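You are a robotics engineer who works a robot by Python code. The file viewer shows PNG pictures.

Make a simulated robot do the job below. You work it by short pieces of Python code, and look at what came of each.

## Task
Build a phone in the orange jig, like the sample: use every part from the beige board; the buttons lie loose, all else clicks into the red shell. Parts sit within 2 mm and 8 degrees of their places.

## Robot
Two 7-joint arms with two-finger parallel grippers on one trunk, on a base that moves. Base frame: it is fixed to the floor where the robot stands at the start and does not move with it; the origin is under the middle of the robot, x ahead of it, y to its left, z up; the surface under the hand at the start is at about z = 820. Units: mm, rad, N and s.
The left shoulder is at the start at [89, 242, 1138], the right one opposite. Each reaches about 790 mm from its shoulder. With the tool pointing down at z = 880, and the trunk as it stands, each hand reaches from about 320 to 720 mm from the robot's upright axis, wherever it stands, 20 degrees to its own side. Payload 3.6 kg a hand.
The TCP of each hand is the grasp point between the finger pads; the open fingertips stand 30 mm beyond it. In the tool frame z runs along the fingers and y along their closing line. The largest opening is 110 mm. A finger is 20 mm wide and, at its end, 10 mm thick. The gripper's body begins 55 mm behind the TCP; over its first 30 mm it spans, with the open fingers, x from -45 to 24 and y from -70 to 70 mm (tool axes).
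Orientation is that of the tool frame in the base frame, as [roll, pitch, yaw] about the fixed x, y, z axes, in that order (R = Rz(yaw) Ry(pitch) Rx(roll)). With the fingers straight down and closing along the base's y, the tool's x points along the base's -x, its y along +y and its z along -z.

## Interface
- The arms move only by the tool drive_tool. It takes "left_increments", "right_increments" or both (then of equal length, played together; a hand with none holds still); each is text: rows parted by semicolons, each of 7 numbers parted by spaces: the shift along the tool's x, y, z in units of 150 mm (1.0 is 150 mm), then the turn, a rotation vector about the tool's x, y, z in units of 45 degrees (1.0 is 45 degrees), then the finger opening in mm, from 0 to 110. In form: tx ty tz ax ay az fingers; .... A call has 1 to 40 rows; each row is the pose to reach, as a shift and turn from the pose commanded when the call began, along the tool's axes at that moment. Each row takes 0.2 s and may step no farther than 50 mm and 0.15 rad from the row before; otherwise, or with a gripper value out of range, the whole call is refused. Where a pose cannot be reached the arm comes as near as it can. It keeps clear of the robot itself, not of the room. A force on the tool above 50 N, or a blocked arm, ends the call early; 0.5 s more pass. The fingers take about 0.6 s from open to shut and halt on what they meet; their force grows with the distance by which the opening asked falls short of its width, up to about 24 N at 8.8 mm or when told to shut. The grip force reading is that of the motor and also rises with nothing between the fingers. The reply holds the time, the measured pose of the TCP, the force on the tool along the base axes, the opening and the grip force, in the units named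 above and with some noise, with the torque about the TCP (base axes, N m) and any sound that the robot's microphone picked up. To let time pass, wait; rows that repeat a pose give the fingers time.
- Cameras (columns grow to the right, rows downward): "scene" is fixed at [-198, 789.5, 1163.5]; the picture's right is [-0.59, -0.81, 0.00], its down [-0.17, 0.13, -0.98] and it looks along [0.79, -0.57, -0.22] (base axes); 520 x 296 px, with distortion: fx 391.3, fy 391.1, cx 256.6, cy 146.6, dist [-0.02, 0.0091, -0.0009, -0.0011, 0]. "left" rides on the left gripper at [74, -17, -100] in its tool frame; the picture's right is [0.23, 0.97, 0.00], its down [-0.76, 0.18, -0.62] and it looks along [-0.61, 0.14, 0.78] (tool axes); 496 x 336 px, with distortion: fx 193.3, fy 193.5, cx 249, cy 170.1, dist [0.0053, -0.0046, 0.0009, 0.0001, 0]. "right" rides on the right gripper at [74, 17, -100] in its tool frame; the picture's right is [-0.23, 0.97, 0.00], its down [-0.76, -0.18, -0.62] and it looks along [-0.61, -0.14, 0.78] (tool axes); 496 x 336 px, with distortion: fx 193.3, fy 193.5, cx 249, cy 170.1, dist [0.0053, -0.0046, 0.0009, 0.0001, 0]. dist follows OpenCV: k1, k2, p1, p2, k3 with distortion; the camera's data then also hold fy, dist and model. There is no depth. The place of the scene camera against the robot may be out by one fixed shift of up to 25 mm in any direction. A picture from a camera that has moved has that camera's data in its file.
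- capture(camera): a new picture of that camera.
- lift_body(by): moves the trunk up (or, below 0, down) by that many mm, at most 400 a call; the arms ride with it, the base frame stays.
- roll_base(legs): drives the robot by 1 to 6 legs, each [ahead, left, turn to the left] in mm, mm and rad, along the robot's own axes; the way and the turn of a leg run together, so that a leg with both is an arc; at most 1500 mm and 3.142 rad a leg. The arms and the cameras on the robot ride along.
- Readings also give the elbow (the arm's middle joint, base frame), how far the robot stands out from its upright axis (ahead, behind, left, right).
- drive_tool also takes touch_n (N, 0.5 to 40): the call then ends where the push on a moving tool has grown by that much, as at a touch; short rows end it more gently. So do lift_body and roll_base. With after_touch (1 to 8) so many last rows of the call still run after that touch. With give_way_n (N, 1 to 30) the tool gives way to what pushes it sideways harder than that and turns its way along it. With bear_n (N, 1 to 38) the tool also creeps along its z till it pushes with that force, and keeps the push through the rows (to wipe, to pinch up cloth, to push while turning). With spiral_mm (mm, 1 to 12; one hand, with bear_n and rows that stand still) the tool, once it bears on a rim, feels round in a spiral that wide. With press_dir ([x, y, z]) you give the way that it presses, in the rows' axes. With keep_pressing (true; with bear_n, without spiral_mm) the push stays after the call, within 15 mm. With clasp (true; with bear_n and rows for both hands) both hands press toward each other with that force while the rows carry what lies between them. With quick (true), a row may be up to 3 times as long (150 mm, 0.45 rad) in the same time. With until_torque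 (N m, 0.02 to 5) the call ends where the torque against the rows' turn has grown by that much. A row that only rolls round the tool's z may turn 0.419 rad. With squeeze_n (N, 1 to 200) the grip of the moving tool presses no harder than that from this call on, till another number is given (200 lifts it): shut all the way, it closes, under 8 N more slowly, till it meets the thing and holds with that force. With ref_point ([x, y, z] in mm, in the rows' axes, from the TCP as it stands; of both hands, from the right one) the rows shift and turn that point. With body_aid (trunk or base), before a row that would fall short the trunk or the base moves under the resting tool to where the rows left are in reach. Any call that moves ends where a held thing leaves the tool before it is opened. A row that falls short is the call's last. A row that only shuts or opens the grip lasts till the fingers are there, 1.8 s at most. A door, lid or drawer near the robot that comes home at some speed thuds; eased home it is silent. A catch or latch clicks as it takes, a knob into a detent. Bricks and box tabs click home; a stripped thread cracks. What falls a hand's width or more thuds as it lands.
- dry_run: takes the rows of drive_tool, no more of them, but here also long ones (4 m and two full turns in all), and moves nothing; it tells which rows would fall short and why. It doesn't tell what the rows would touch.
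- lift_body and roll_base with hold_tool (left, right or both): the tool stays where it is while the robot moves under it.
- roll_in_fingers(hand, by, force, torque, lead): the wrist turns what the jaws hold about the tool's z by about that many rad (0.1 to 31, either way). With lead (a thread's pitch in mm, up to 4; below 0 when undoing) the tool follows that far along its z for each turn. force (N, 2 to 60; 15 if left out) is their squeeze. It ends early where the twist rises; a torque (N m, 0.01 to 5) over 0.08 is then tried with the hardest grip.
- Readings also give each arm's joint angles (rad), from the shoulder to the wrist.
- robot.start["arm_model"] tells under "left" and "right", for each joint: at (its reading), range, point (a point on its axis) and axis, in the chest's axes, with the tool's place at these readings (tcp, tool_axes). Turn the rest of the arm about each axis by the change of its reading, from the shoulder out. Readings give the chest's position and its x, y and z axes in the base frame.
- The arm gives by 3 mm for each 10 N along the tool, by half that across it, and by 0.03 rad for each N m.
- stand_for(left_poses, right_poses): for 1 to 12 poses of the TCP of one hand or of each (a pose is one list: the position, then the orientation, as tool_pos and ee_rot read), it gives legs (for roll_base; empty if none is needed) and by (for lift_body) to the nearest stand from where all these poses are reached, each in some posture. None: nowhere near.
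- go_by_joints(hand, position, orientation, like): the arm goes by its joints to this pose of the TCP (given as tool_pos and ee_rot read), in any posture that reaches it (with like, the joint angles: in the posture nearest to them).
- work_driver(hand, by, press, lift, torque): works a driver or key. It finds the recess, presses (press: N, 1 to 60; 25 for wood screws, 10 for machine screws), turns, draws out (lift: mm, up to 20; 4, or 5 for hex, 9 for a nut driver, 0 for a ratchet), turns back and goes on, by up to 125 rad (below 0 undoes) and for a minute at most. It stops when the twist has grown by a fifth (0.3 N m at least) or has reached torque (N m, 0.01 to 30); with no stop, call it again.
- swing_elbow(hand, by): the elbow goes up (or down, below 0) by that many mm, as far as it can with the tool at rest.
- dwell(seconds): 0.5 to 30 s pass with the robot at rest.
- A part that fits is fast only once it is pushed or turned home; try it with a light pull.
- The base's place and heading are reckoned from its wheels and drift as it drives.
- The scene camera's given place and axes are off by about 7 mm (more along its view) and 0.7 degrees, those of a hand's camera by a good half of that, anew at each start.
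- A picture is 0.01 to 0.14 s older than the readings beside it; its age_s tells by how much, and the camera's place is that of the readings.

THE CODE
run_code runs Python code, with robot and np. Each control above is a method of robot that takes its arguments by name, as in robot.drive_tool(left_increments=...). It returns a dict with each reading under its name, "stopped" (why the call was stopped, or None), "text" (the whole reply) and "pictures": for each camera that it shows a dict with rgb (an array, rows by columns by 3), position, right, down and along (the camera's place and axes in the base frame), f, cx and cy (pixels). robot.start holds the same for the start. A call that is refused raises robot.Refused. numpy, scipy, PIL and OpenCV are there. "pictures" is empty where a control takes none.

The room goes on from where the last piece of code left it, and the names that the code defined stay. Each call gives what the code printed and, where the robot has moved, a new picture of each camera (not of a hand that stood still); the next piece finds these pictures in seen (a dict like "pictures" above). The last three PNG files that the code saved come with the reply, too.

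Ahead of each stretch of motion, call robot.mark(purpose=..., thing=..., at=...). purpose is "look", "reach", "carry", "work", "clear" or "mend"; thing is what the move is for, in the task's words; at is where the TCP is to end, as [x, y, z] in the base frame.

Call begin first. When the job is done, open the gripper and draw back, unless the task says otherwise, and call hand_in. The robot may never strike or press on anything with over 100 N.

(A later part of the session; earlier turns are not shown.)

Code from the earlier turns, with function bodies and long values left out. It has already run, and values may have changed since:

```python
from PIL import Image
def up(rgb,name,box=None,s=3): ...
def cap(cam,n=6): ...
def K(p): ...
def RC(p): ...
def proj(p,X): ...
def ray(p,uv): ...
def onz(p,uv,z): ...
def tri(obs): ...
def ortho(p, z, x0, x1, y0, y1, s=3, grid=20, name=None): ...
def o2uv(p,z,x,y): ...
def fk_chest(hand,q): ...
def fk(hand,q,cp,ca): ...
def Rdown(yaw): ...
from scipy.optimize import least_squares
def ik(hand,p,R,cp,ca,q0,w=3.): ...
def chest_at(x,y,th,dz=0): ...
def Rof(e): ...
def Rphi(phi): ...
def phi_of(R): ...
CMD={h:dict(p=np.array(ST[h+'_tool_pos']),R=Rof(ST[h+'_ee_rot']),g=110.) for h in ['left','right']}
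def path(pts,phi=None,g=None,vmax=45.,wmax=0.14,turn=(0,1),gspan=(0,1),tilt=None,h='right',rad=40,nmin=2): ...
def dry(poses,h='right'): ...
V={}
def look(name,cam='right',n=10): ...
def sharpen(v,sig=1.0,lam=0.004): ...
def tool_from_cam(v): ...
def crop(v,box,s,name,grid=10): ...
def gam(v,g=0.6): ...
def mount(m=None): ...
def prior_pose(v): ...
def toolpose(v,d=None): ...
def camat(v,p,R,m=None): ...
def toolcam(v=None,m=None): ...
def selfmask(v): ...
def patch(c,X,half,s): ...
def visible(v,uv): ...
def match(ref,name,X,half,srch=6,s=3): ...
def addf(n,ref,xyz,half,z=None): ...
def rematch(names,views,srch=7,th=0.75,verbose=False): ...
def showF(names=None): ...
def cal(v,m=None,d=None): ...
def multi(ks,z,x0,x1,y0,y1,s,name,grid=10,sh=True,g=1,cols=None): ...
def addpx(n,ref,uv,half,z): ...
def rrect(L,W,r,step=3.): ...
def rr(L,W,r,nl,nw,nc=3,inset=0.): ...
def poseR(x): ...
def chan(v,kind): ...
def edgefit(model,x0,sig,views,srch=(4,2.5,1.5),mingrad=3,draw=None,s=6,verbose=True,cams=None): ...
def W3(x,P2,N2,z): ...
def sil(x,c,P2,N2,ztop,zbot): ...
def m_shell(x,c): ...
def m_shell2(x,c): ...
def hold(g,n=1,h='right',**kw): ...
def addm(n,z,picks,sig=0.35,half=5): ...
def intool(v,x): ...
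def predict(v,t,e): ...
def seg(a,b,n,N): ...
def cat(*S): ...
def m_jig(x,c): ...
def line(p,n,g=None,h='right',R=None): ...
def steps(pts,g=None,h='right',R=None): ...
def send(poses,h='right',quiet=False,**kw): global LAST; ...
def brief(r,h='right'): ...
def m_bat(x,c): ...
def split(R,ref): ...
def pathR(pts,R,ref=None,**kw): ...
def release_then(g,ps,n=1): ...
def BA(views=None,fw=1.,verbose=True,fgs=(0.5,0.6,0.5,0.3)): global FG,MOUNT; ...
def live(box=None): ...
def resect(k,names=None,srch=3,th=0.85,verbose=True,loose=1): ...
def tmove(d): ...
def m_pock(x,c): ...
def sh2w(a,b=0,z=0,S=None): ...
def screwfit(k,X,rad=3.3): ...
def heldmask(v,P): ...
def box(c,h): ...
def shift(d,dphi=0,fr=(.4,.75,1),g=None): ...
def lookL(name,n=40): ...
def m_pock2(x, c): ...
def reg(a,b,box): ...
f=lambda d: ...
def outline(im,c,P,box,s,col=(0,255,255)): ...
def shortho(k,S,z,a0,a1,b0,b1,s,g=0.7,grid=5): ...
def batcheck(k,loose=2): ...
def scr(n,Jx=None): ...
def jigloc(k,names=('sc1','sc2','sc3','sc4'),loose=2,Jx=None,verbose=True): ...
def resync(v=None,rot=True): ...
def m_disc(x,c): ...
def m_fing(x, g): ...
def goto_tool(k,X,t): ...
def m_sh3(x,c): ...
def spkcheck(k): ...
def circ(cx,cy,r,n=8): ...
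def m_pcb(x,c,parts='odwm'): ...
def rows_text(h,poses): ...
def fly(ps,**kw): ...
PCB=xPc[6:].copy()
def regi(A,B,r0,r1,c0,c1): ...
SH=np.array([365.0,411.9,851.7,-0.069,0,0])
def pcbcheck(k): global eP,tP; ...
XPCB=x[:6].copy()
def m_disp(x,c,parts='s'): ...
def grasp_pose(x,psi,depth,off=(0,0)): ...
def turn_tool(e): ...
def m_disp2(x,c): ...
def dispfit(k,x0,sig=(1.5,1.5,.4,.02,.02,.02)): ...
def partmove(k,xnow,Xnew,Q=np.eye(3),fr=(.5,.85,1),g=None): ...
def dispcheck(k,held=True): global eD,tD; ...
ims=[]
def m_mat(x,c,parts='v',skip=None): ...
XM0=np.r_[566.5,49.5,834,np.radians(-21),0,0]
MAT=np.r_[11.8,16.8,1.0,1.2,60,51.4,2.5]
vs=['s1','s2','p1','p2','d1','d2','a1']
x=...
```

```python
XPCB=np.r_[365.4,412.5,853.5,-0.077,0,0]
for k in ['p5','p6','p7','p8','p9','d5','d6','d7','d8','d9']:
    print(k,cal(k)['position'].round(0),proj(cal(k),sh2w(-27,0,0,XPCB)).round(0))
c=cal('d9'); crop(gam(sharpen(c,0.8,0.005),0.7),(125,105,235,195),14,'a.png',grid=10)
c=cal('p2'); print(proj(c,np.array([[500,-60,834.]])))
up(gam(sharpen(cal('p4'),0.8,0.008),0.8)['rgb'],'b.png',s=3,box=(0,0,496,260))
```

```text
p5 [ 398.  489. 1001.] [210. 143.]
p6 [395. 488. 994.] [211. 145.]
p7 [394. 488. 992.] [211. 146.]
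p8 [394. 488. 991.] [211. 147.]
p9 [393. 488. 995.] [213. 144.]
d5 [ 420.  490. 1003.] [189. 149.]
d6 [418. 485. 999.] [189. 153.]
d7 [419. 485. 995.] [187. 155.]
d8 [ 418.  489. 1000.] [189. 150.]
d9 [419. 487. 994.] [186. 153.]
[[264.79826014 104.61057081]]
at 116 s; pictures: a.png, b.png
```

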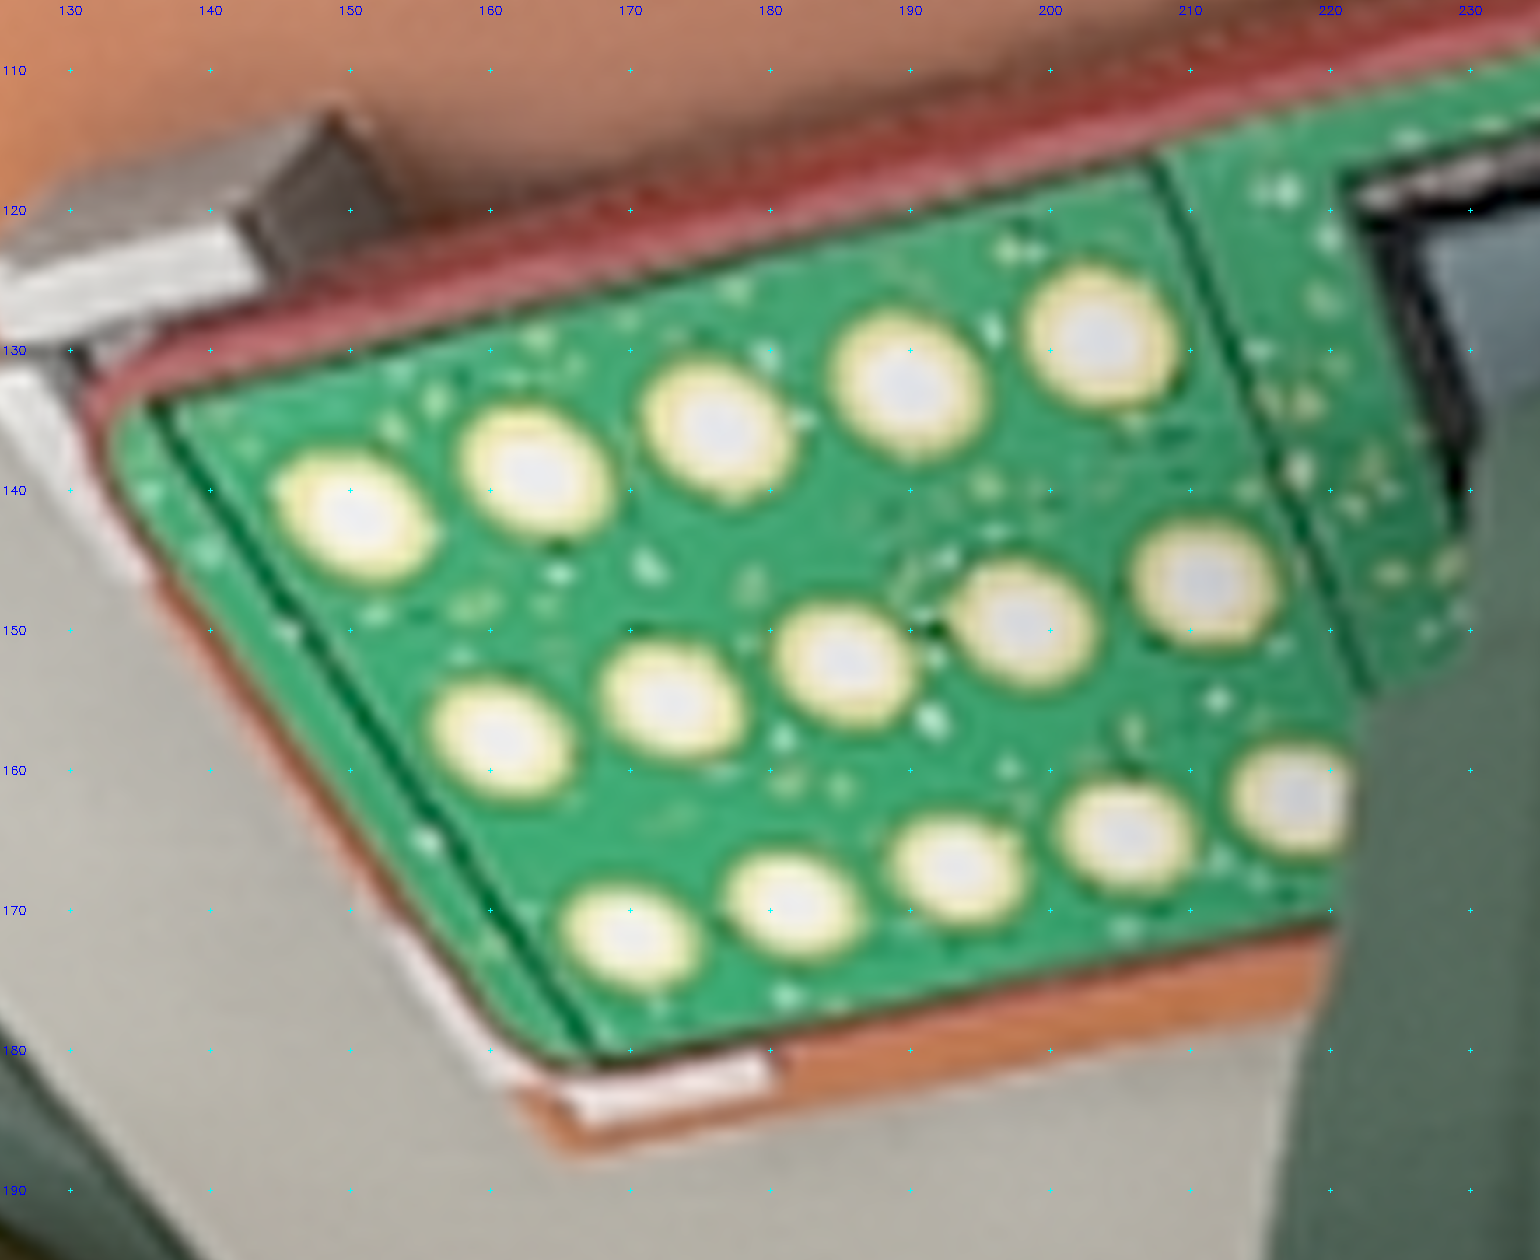

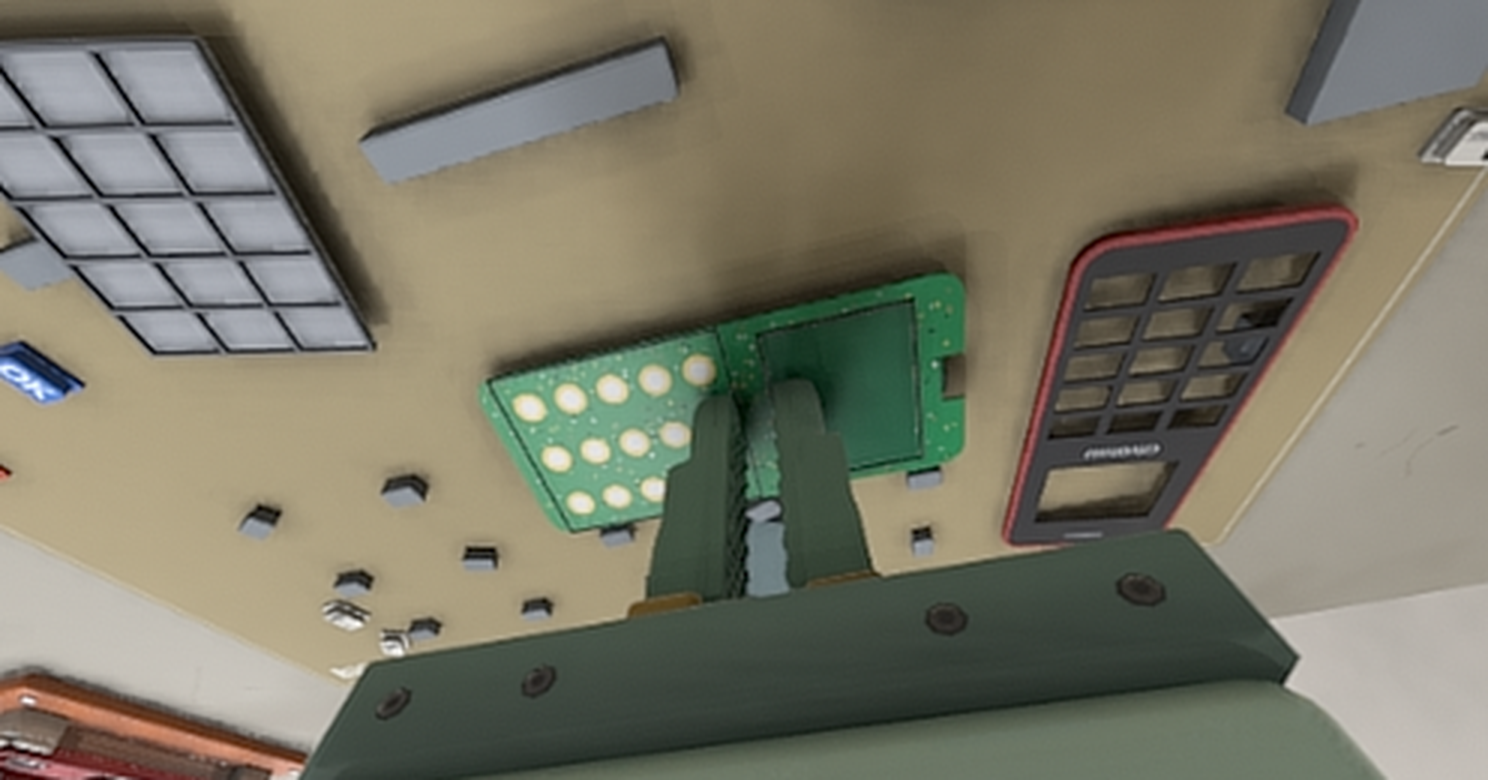

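```python
from scipy.ndimage import gaussian_filter
def rays_box(c,lo,hi,ss):
    xs=lo[0]+(np.arange((hi[0]-lo[0])*ss)+.5)/ss-.5; ys=lo[1]+(np.arange((hi[1]-lo[1])*ss)+.5)/ss-.5
    X,Y=np.meshgrid(xs,ys); d=ray(c,np.c_[X.ravel(),Y.ravel()]); return d.reshape(X.shape+(3,))
def soft(u,w): return np.clip(u/w+.5,0,1)
def matlayers(x,c,D):
    px,py,t,h=x[6:10]; R=poseR(x); o=R.T@(c['position']-x[:3]); d=D@R
    s0=-o[2]/d[...,2]; a=o[0]+s0*d[...,0]; b=o[1]+s0*d[...,1]; s1=-h/d[...,2]; da=s1*d[...,0]; db=s1*d[...,1]
    la=a-np.round(a/px)*px; lb=b-np.round(b/py)*py; w=0.25
    inside=soft((px-t)/2-np.abs(la),w)*soft((py-t)/2-np.abs(lb),w)
    fa=soft(np.abs(la+da)-(px-t)/2,w); fb=soft(np.abs(lb+db)-(py-t)/2,w)
    valid=(np.abs(a)<2.5*px-2.5)&(np.abs(b)<1.5*py-2.5)
    return [1-inside,inside*fa*(1-fb/2),inside*fb*(1-fa/2),inside*(1-fa)*(1-fb)],valid
def down(im,ss,sig): 
    im=gaussian_filter(im,sig*ss,mode='nearest'); H,W=im.shape; return im.reshape(H//ss,ss,W//ss,ss).mean((1,3))
data=[]
for k in ['s1','s2','p1','p2','p4','d1','d2']:
    c=cal(k); uv=proj(c,W3(x,*rr(60,52,1,3,3,1),0)[0]); lo=np.clip(uv.min(0).astype(int),1,None); hi=np.minimum(uv.max(0).astype(int),[495,335])
    D=rays_box(c,lo,hi,3); L,val=matlayers(x,c,D); m=(down(val*1.,3,0.3)>0.99)&(selfmask(V[k])[lo[1]:hi[1],lo[0]:hi[0]]==0)
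    data.append((k,c,D,chan(c,'lum')[lo[1]:hi[1],lo[0]:hi[0]],m))
def res(z,ret=False):
    out=[]
    for k,c,D,I,m in data:
        L,_=matlayers(z,c,D); A=np.stack([down(l,3,z[10])[m] for l in L],1); yy,xx=np.nonzero(m); xx=xx-xx.mean(); yy=yy-yy.mean()
        A=np.c_[A,xx,yy,xx*xx,yy*yy,xx*yy]
        co=np.linalg.lstsq(A,I[m],rcond=None)[0]; out.append(A@co-I[m])
        if ret: print(k,co[:4].round(0),np.std(out[-1]).round(1),m.sum())
    return np.concatenate(out)
z0=np.r_[x[:6],11.8,16.8,1.0,1.3,0.8]
r=least_squares(res,z0,x_scale=[1,1,1,.02,.02,.02,.2,.2,.3,.3,.2],diff_step=None,max_nfev=25,loss='soft_l1',f_scale=5)
print(r.x.round(3)); _=res(r.x,True); ZM=r.x
```

```text
[565.264  47.995 836.183  -0.373   0.006  -0.006  11.727  16.783   1.418   0.595   1.218]
s1 [ 55. 453.  29. 150.] 7.7 3869
s2 [ 53. 345.  16. 151.] 8.3 6181
p1 [ 110. -301. -256.  150.] 7.6 5026
p2 [  87. -175. -165.  150.] 8.1 6918
p4 [ 39. 141. -50. 150.] 9.2 6784
d1 [ 45.  -8.  -8. 153.] 7.7 1419
d2 [ 126. -173. -284.  155.] 11.4 2124
at 116 s; pictures: none, as the robot has not moved
```

```python
from scipy.optimize import lsq_linear
def res(z,ret=False):
    out=[]
    for k,c,D,I,m in data[:5]:
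        L,_=matlayers(z,c,D); A=np.stack([down(l,3,z[10])[m] for l in L],1); yy,xx=np.nonzero(m); xx=(xx-xx.mean())/50; yy=(yy-yy.mean())/50
        A=np.c_[A,xx,yy,xx*xx,yy*yy,xx*yy]
        co=lsq_linear(A,I[m],bounds=([80,15,15,100]+[-50]*5,[160,110,110,200]+[50]*5),method='bvls').x; out.append(A@co-I[m])
        if ret: print(k,co[:4].round(0),np.std(out[-1]).round(1),m.sum())
    return np.concatenate(out)
z0=np.r_[565.4,48.0,836,-0.375,0,0,11.8,16.8,1.0,1.3,1.0]
r=least_squares(res,z0,x_scale=[1,1,1,.02,.02,.02,.2,.2,.3,.3,.2],max_nfev=25,loss='soft_l1',f_scale=5)
print(r.x.round(3)); _=res(r.x,True); ZM=r.x
```

```text
[565.274  47.47  837.572  -0.376   0.004   0.003  11.648  16.539   1.297   2.1     1.069]
s1 [ 80. 110.  82. 151.] 6.8 3869
s2 [ 80.  98.  78. 154.] 7.8 6181
p1 [121.  15.  17. 149.] 8.2 5026
p2 [116.  15.  25. 150.] 9.0 6918
p4 [ 80.  72.  42. 153.] 10.7 6784
at 116 s; pictures: none, as the robot has not moved
```

```python
XM=np.r_[565.4,48.0,836.2,-0.376,0,0]
pg,Rg=grasp_pose(XM,0,2.3); print(pg)
robot.mark(purpose='reach',thing='key mat',at=pg.round(1).tolist())
ps=path([CMD['right']['p']+[0,0,40],[420,280,930],pg+[-10,15,60],pg+[0,0,28]],phi=XM[3],g=63,turn=(0.1,0.85),gspan=(0.15,0.7))
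print(len(ps)); r=fly(ps)
v=look('m1',n=20); resect('m1',live((-300,300)),loose=2)
up(gam(sharpen(v,0.8,0.008),0.8)['rgb'],'a.png',s=3)
```

```text
[565.23111859  48.38920312 865.        ]
14
t=118.9 pos [561.2, 47.9, 897.1] cmd [565.2  48.4 893. ] phi -22.1 zaxis [ 0.0024 -0.0048] F [0.5, -0.9, 1.4] M [0.0, 0.0, 0.01] open 62.7 grip 0.1 q [1.95, 0.8, -2.01, 1.66, -1.9, 1.5, -2.26]
resect m1 6 [ 0.88 -1.02 -0.8 ] [-0.0003 -0.0014  0.0006] rms 0.33 tool [562.    46.78 895.77]
at 119 s; pictures: scene, right, a.png
```

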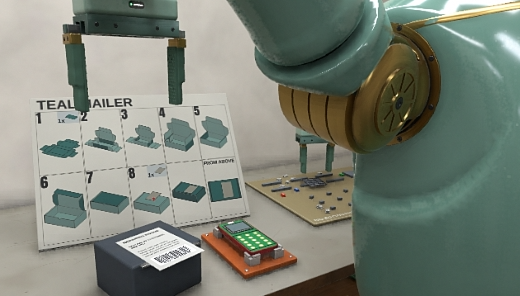

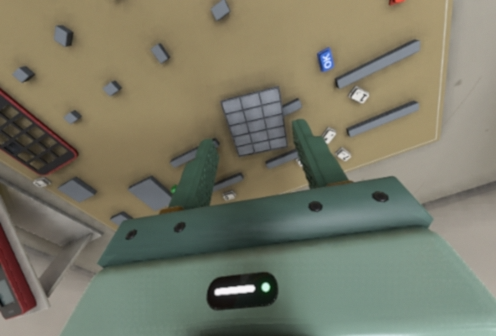

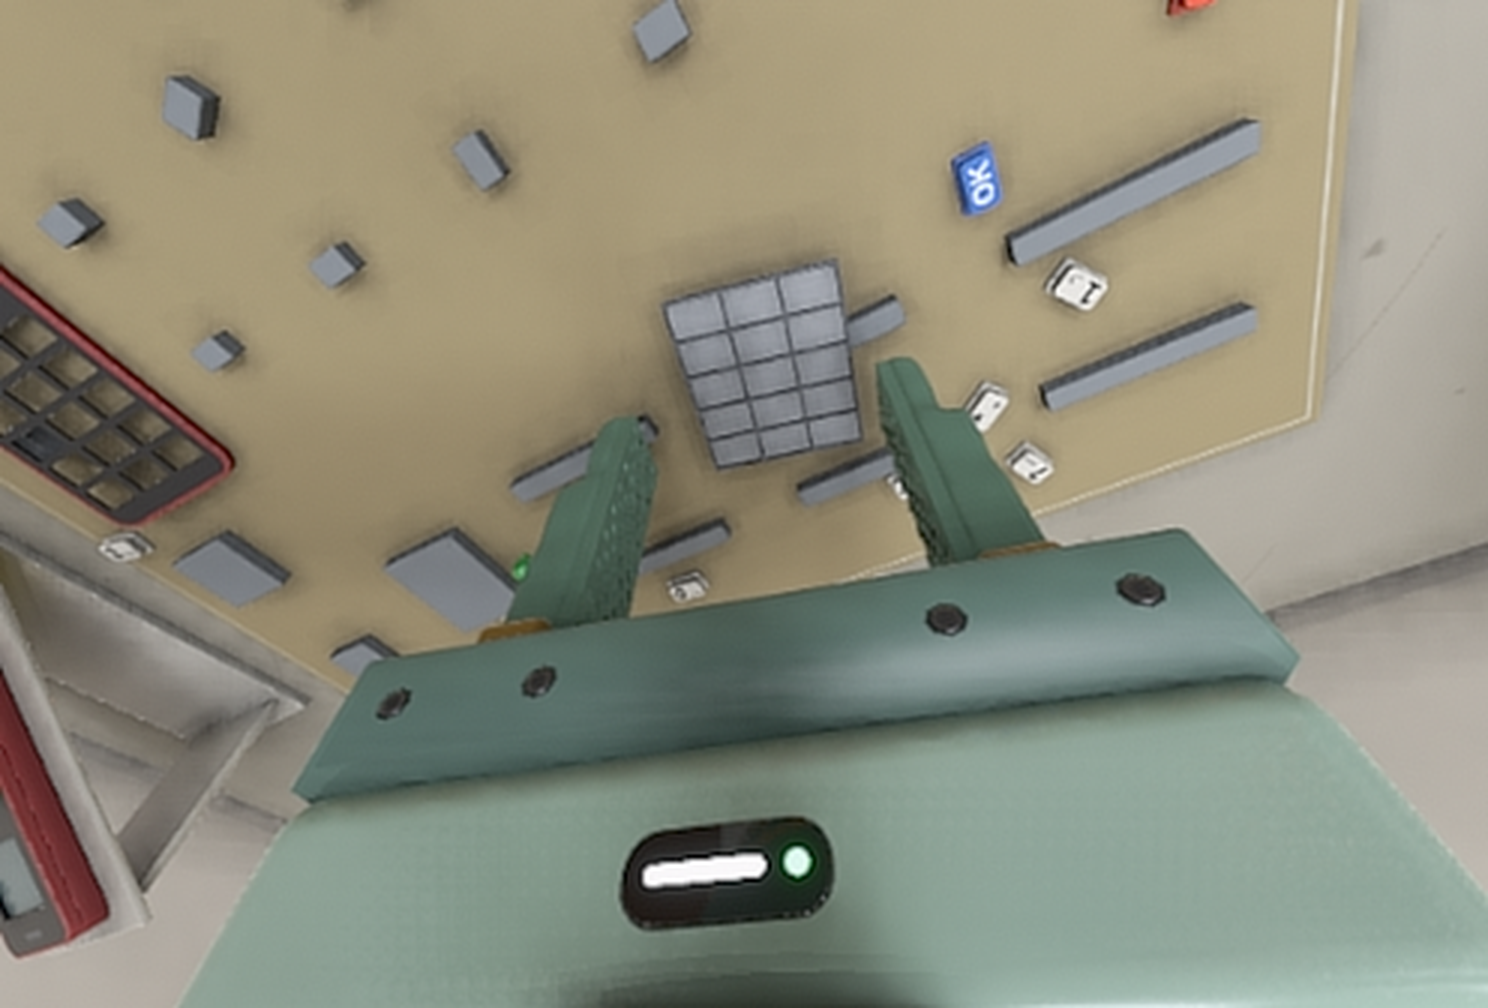

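```python
def m_mat2(x,c,parts='v'):
    px,py,h=11.8,16.8,1.5; S=[]
    for i in (-1.5,-.5,.5,1.5):
        for j in (-1,0,1): S.append(seg((i*px,j*py-6),(i*px,j*py+6),3,(1,0)))
    for j in (-.5,.5):
        for i in range(-2,3): S.append(seg((i*px-4,j*py),(i*px+4,j*py),2,(0,1)))
    return [(*W3(x,*cat(*S),-h/2),'lum','v')]
for vs in (['m1'],['m1','p1','p2','s1','s2']):
    x=edgefit(m_mat2,XM,[2,2,2,.03,.02,.02],vs,srch=(2.5,1.5),mingrad=2,draw='a.png')
x1=edgefit(m_mat2,x,[1,1,.3,.03,.005,.005],['m1'],srch=(1.5,),mingrad=2)
print(intool(V['m1'],x1), toolpose(V['m1'])[1][:,2], split(toolpose(V['m1'])[1],0)[0])
```

```text
x [565.846, 48.254, 835.763, -0.376, 0.002, 0.004] 
   sd [0.351, 0.217, 0.857, 0.004, 0.012, 0.009] n 56 rms 0.25
x [565.527, 47.998, 836.181, -0.377, -0.001, -0.001] 
   sd [0.021, 0.035, 0.043, 0.001, 0.002, 0.003] n 236 rms 0.71
x [565.734, 48.337, 836.085, -0.376, 0.0, -0.0] 
   sd [0.122, 0.09, 0.27, 0.003, 0.004, 0.005] n 56 rms 0.27
(array([-2.56232675,  3.05129947, 59.69023694]), array([0.00890654, 0.00567881, 0.00332656])) [ 0.00354905 -0.00517178 -0.99998033] -0.38496526293637007
at 119 s; pictures: a.png
```

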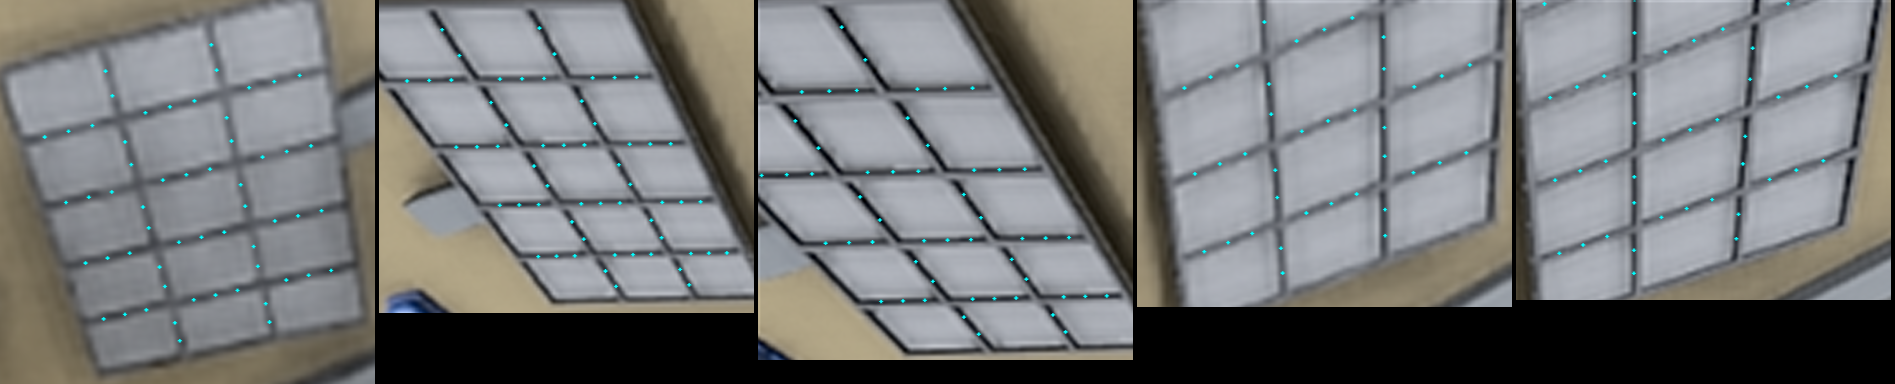

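```python
XM=np.r_[565.7,48.25,836.15,-0.376,0,0]
resync(V['m1'])
pg,Rg=grasp_pose(XM,0,2.3)
r=send(shift(pg-CMD['right']['p'],XM[3]-CMD['right']['phi'],g=58))
v=look('m2',n=20); resect('m2',live((-300,300)),loose=2)
x1=edgefit(m_mat2,XM,[1,1,.3,.03,.005,.005],['m2'],srch=(2,1.5,),mingrad=2,draw='a.png')
print(intool(v,x1))
up(gam(sharpen(v,0.8,0.008),0.8)['rgb'],'b.png',s=3)
```

```text
t=119.8 pos [566.3, 48.4, 865.3] cmd [565.5  48.6 865. ] phi -21.5 zaxis [ 0.0011 -0.0054] F [0.6, 0.1, 1.2] M [0.06, -0.01, 0.0] open 57.5 grip 0.2 q [1.87, 0.77, -2.01, 1.61, -1.92, 1.43, -2.26]
resect m2 4 [ 0.36 -0.05 -0.11] [-0.001   0.0008  0.0001] rms 0.53 tool [566.2   47.47 865.13]
x [565.869, 48.187, 836.068, -0.375, 0.001, -0.001] 
   sd [0.129, 0.094, 0.256, 0.003, 0.004, 0.004] n 56 rms 0.38
(array([ 0.64223187,  0.70139961, 29.05215883]), array([0.00020792, 0.00355589, 0.00473704]))
at 120 s; pictures: scene, right, a.png, b.png
```

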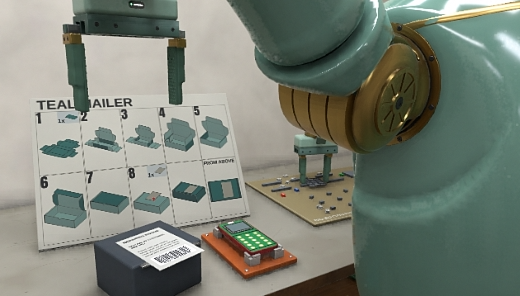

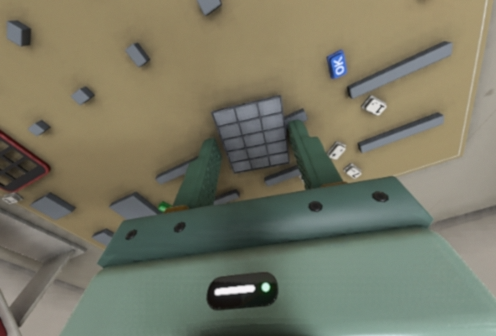

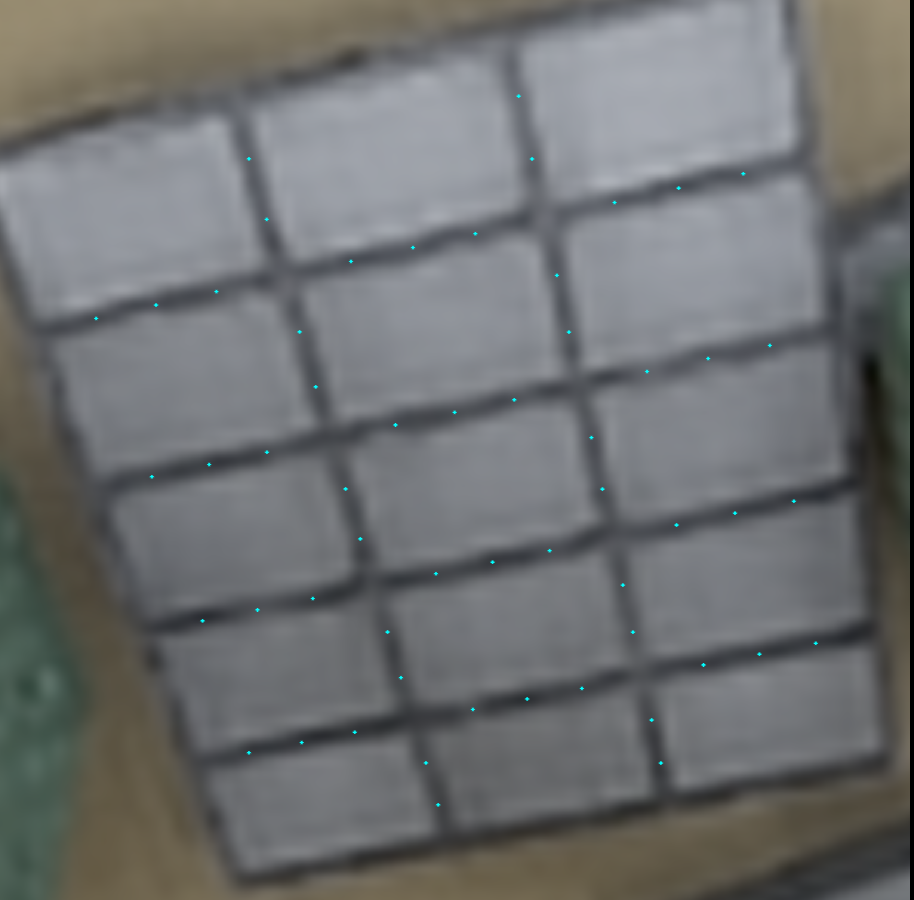

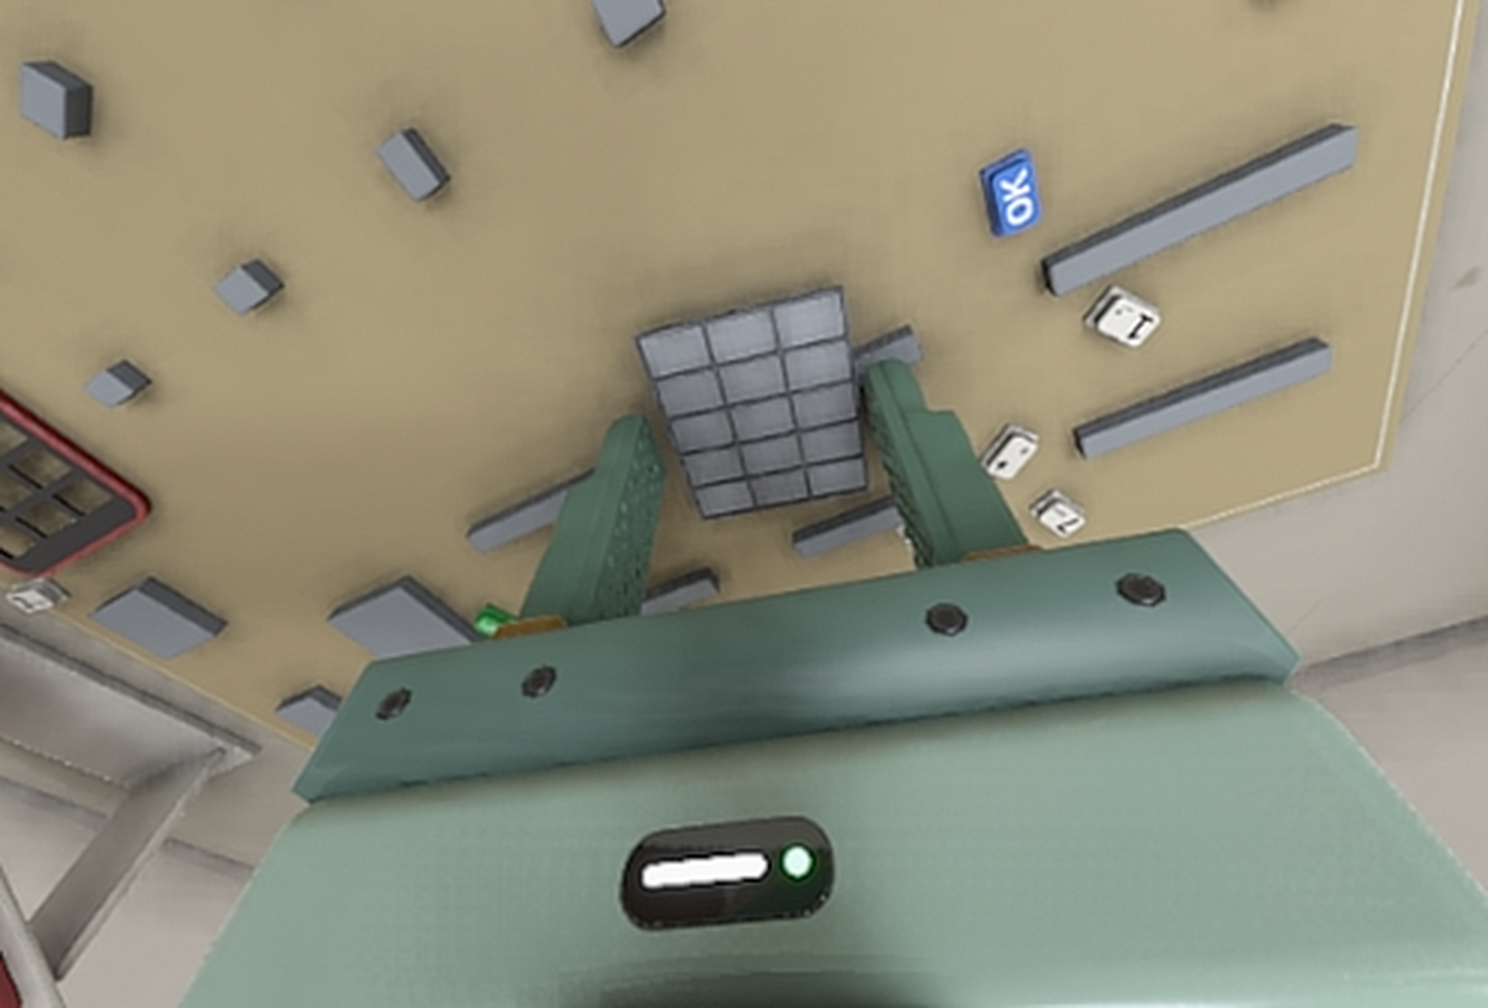

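```python
p=tmove([0.5,0.9,0.35]); c=CMD['right']
r=send([(p,c['R'],54),(p,c['R'],48.3),(p,c['R'],48.3)])
v=look('m3',n=20); resect('m3',live((-300,300)),loose=2)
x1=edgefit(m_mat2,XM,[1,1,.5,.03,.02,.02],['m3'],srch=(2,1.5,),mingrad=2)
tM,eM=intool(v,x1); print(tM,eM)
crop(gam(sharpen(v,0.8,0.008),0.8),(190,85,320,190),9,'a.png')
```

```text
t=120.6 pos [564.3, 49.0, 866.3] cmd [565.4  49.7 864.6] phi -21.6 zaxis [ 0.0018 -0.0035] F [0.0, -0.5, 2.1] M [0.04, -0.05, -0.07] open 51.6 grip 7.6 q [1.87, 0.77, -2.01, 1.62, -1.92, 1.43, -2.25]
    ['right_mean force: [0.52, -1.8, 1.57]']
resect m3 4 [ 0.93 -0.53 -0.96] [-0.0004  0.0005  0.0014] rms 0.48 tool [565.61  47.99 864.9 ]
x [565.197, 47.655, 835.99, -0.374, -0.0, -0.001] 
   sd [0.194, 0.134, 0.404, 0.003, 0.008, 0.008] n 56 rms 0.35
[ 0.36214463 -0.38518622 28.9118054 ] [0.00174901 0.00354872 0.00202107]
at 121 s; pictures: scene, right, a.png
```

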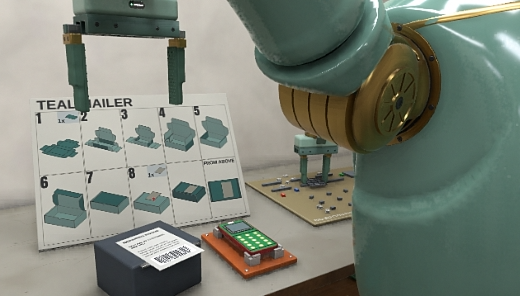

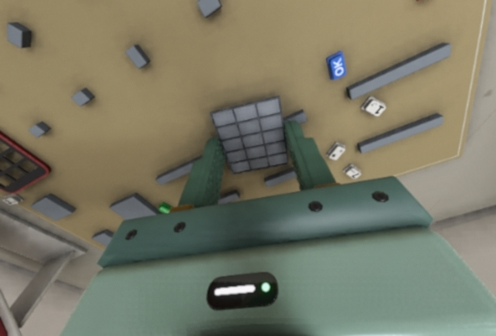

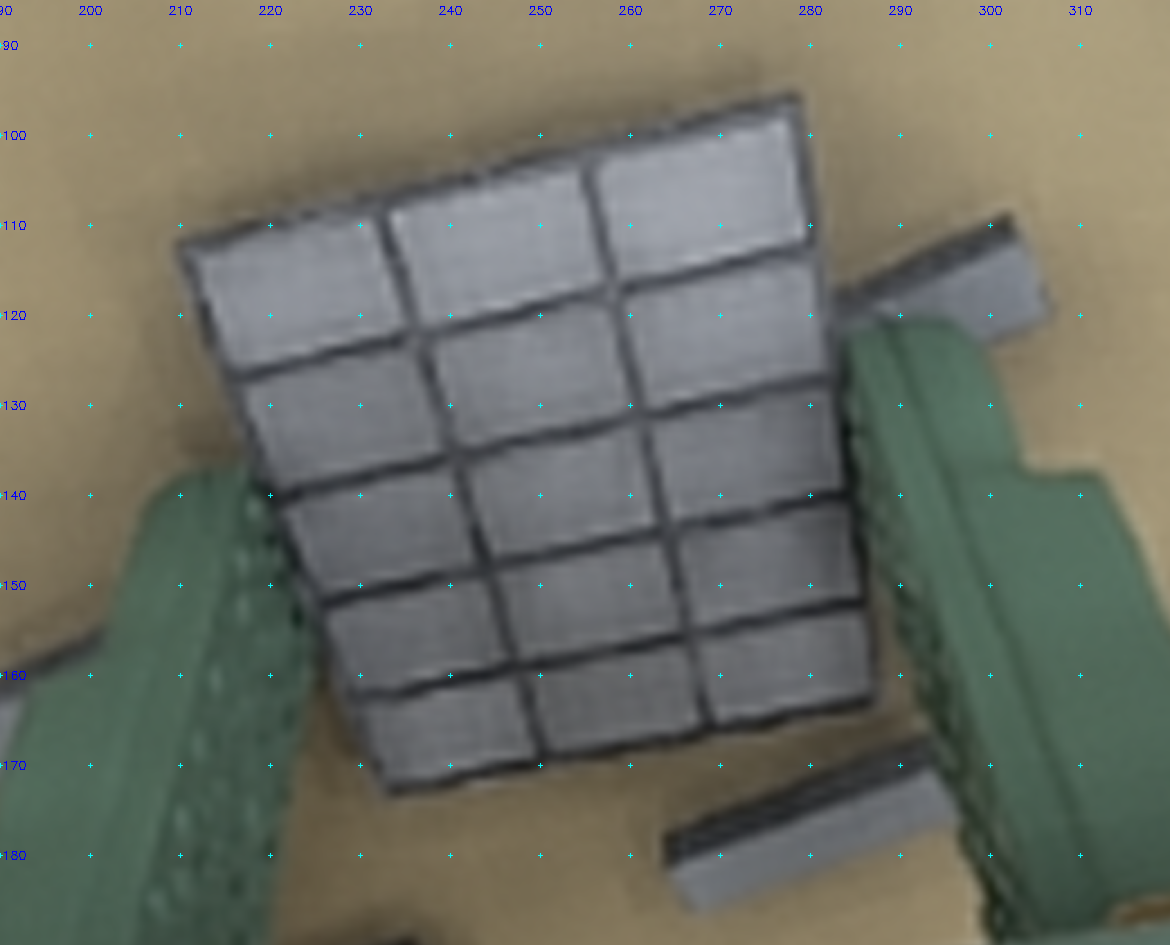

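```python
Xt=sh2w(-26.8,0,3.6,XPCB); Rg=Rphi(XPCB[3]); pt=Xt-Rg@tM; print(pt)
robot.mark(purpose='carry',thing='key mat',at=pt.round(1).tolist())
ps=path([CMD['right']['p']+[0,0,50],[420,250,925],pt+[0,-15,40],pt+[0,0,16]],phi=XPCB[3],turn=(0.15,0.85),vmax=42)
print(len(ps)); r=fly(ps)
v=look('m4',n=25); jigloc('m4')
x1=edgefit(m_mat2,predict(v,tM,eM),[1,1,.5,.03,.02,.02],['m4'],srch=(2,1.5,),mingrad=2)
print(intool(v,x1))
crop(gam(sharpen(v,0.8,0.008),0.8),(160,50,350,210),7,'a.png')
```

```text
[339.07011098 414.91774874 886.0118054 ]
14
t=123.9 pos [337.0, 416.4, 900.7] cmd [339.1 414.9 902. ] phi -4.2 zaxis [-0.0015 -0.0065] F [0.6, -1.2, -0.5] M [0.02, -0.01, -0.01] open 51.4 grip 7.9 q [1.85, -0.2, -1.79, 1.63, -1.97, 1.59, -1.62]
jigloc ['sc1', 'sc2'] [2.05 1.17 0.59] [-0.0003 -0.0003  0.0089] res 0.22 tool [339.16 417.98 901.5 ]
x [338.852, 417.426, 872.434, -0.062, 0.005, -0.007] 
   sd [0.22, 0.082, 0.403, 0.003, 0.008, 0.008] n 56 rms 0.34
(array([ 0.25737596, -0.38188284, 29.07362602]), array([ 0.00192614,  0.00424695, -0.00040654]))
at 124 s; pictures: scene, right, a.png
```

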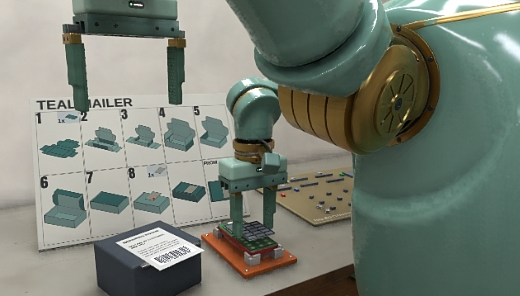

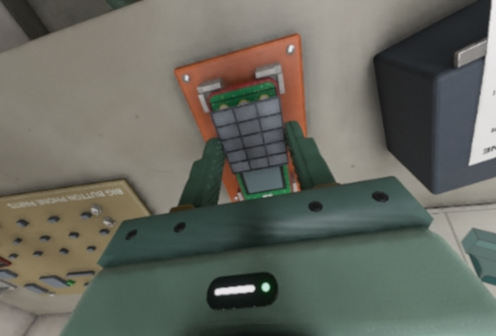

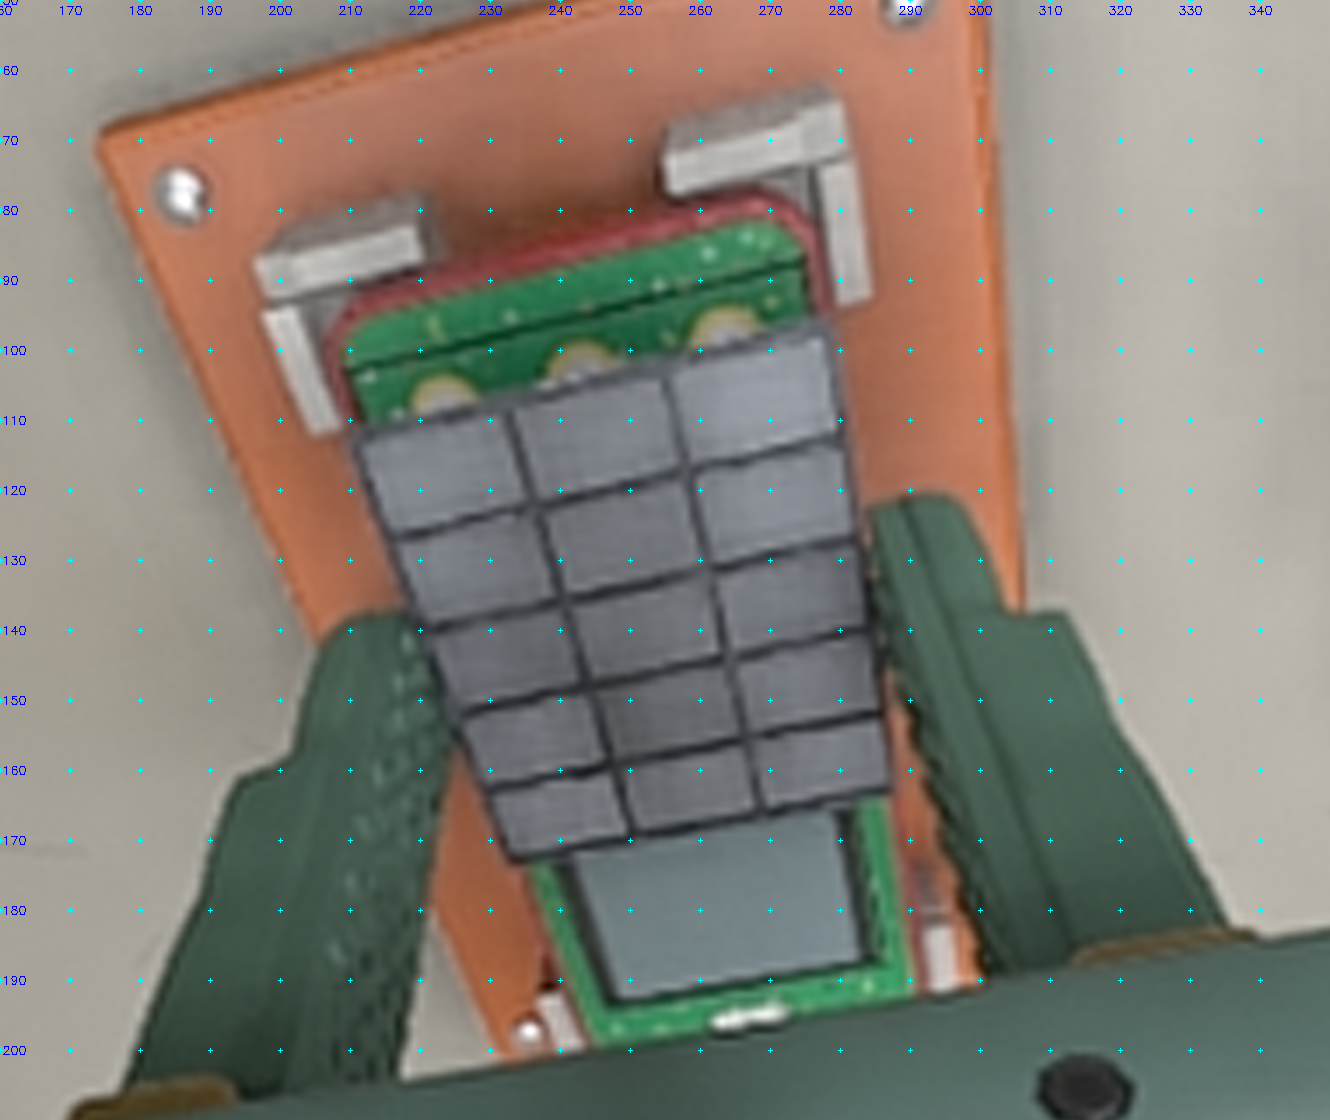

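```python
def m_pcbm(x,c):
    out=m_pcb(np.r_[x[:6],PCB],c,'odm')
    # display screen on the board
    P2,N2=rr(30.35,38.4,1.5,6,8,0); out.append((*W3(x,P2+[32.1,0],N2,3.0),'b',-1))
    return out
def matcheck(k,held=True,draw='a.png'):
    global tM,eM
    v=V[k]; v.pop('mask',None)
    x1=edgefit(m_mat2,predict(v,tM,eM) if held else np.r_[sh2w(-26.8,0,3.6,XPCB),XPCB[3:]],[1,1,.2,.03,.01,.01] if held else [2,2,1,.03,.03,.03],[k],srch=(2,1.5,),mingrad=2,verbose=False)
    t,e=intool(v,x1)
    if held: tM,eM=t,e
    v['mask']=heldmask(v,box(t+[0,0,1.8],(30.6,26.2,1.9)))
    q=edgefit(m_pcbm,XPCB,[1.5,1.5,.4,.015,.003,.003],[k],srch=(2.5,1.5,1.2),mingrad=3,draw=draw)
    v.pop('mask')
    print('mat offset',(poseR(q).T@(x1[:3]-q[:3])-[-26.8,0,0]).round(2),'yaw',round(x1[3]-q[3],4),'tilt',x1[4:6].round(3),'pcb',q[:4].round(3),'in tool',t.round(2))
    return x1,q
x1,q=matcheck('m4')
```

```text
x [365.531, 414.055, 853.516, -0.062, -0.001, -0.001] 
   sd [0.105, 0.074, 0.29, 0.002, 0.003, 0.003] n 51 rms 0.63
mat offset [-0.09  1.71 19.05] yaw 0.0004 tilt [ 0.005 -0.006] pcb [365.531 414.055 853.516  -0.062] in tool [ 0.32 -0.37 28.96]
at 124 s; pictures: a.png
```

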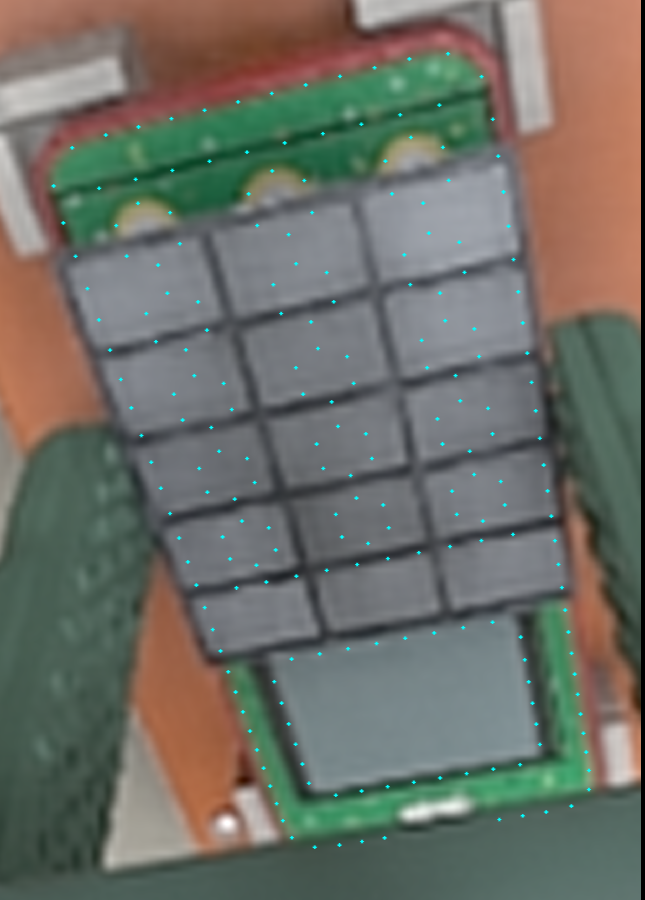

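```python
Xn=sh2w(-26.8,0,6.3,q)
r=send(partmove('m4',x1,Xn))
v=look('m5',n=25); jigloc('m5')
XPCB=q.copy()
x1,q=matcheck('m5')
```

```text
t=124.7 pos [337.3, 411.9, 888.2] cmd [339.1 413.2 889.3] phi -4.2 zaxis [-0.0015 -0.0065] F [0.2, 0.3, -0.5] M [0.0, 0.02, -0.01] open 51.4 grip 7.2 q [1.82, -0.19, -1.82, 1.64, -1.99, 1.57, -1.61]
jigloc ['sc1', 'sc2'] [2.86 1.86 0.13] [-0.0001 -0.0006  0.008 ] res 0.18 tool [340.09 413.74 888.17]
x [365.655, 413.887, 852.719, -0.065, 0.003, -0.002] 
   sd [0.113, 0.079, 0.242, 0.002, 0.003, 0.003] n 43 rms 0.87
mat offset [ 0.99 -2.38  6.39] yaw 0.0019 tilt [ 0.005 -0.006] pcb [365.655 413.887 852.719  -0.065] in tool [ 0.3  -0.37 28.99]
at 125 s; pictures: scene, right, a.png
```

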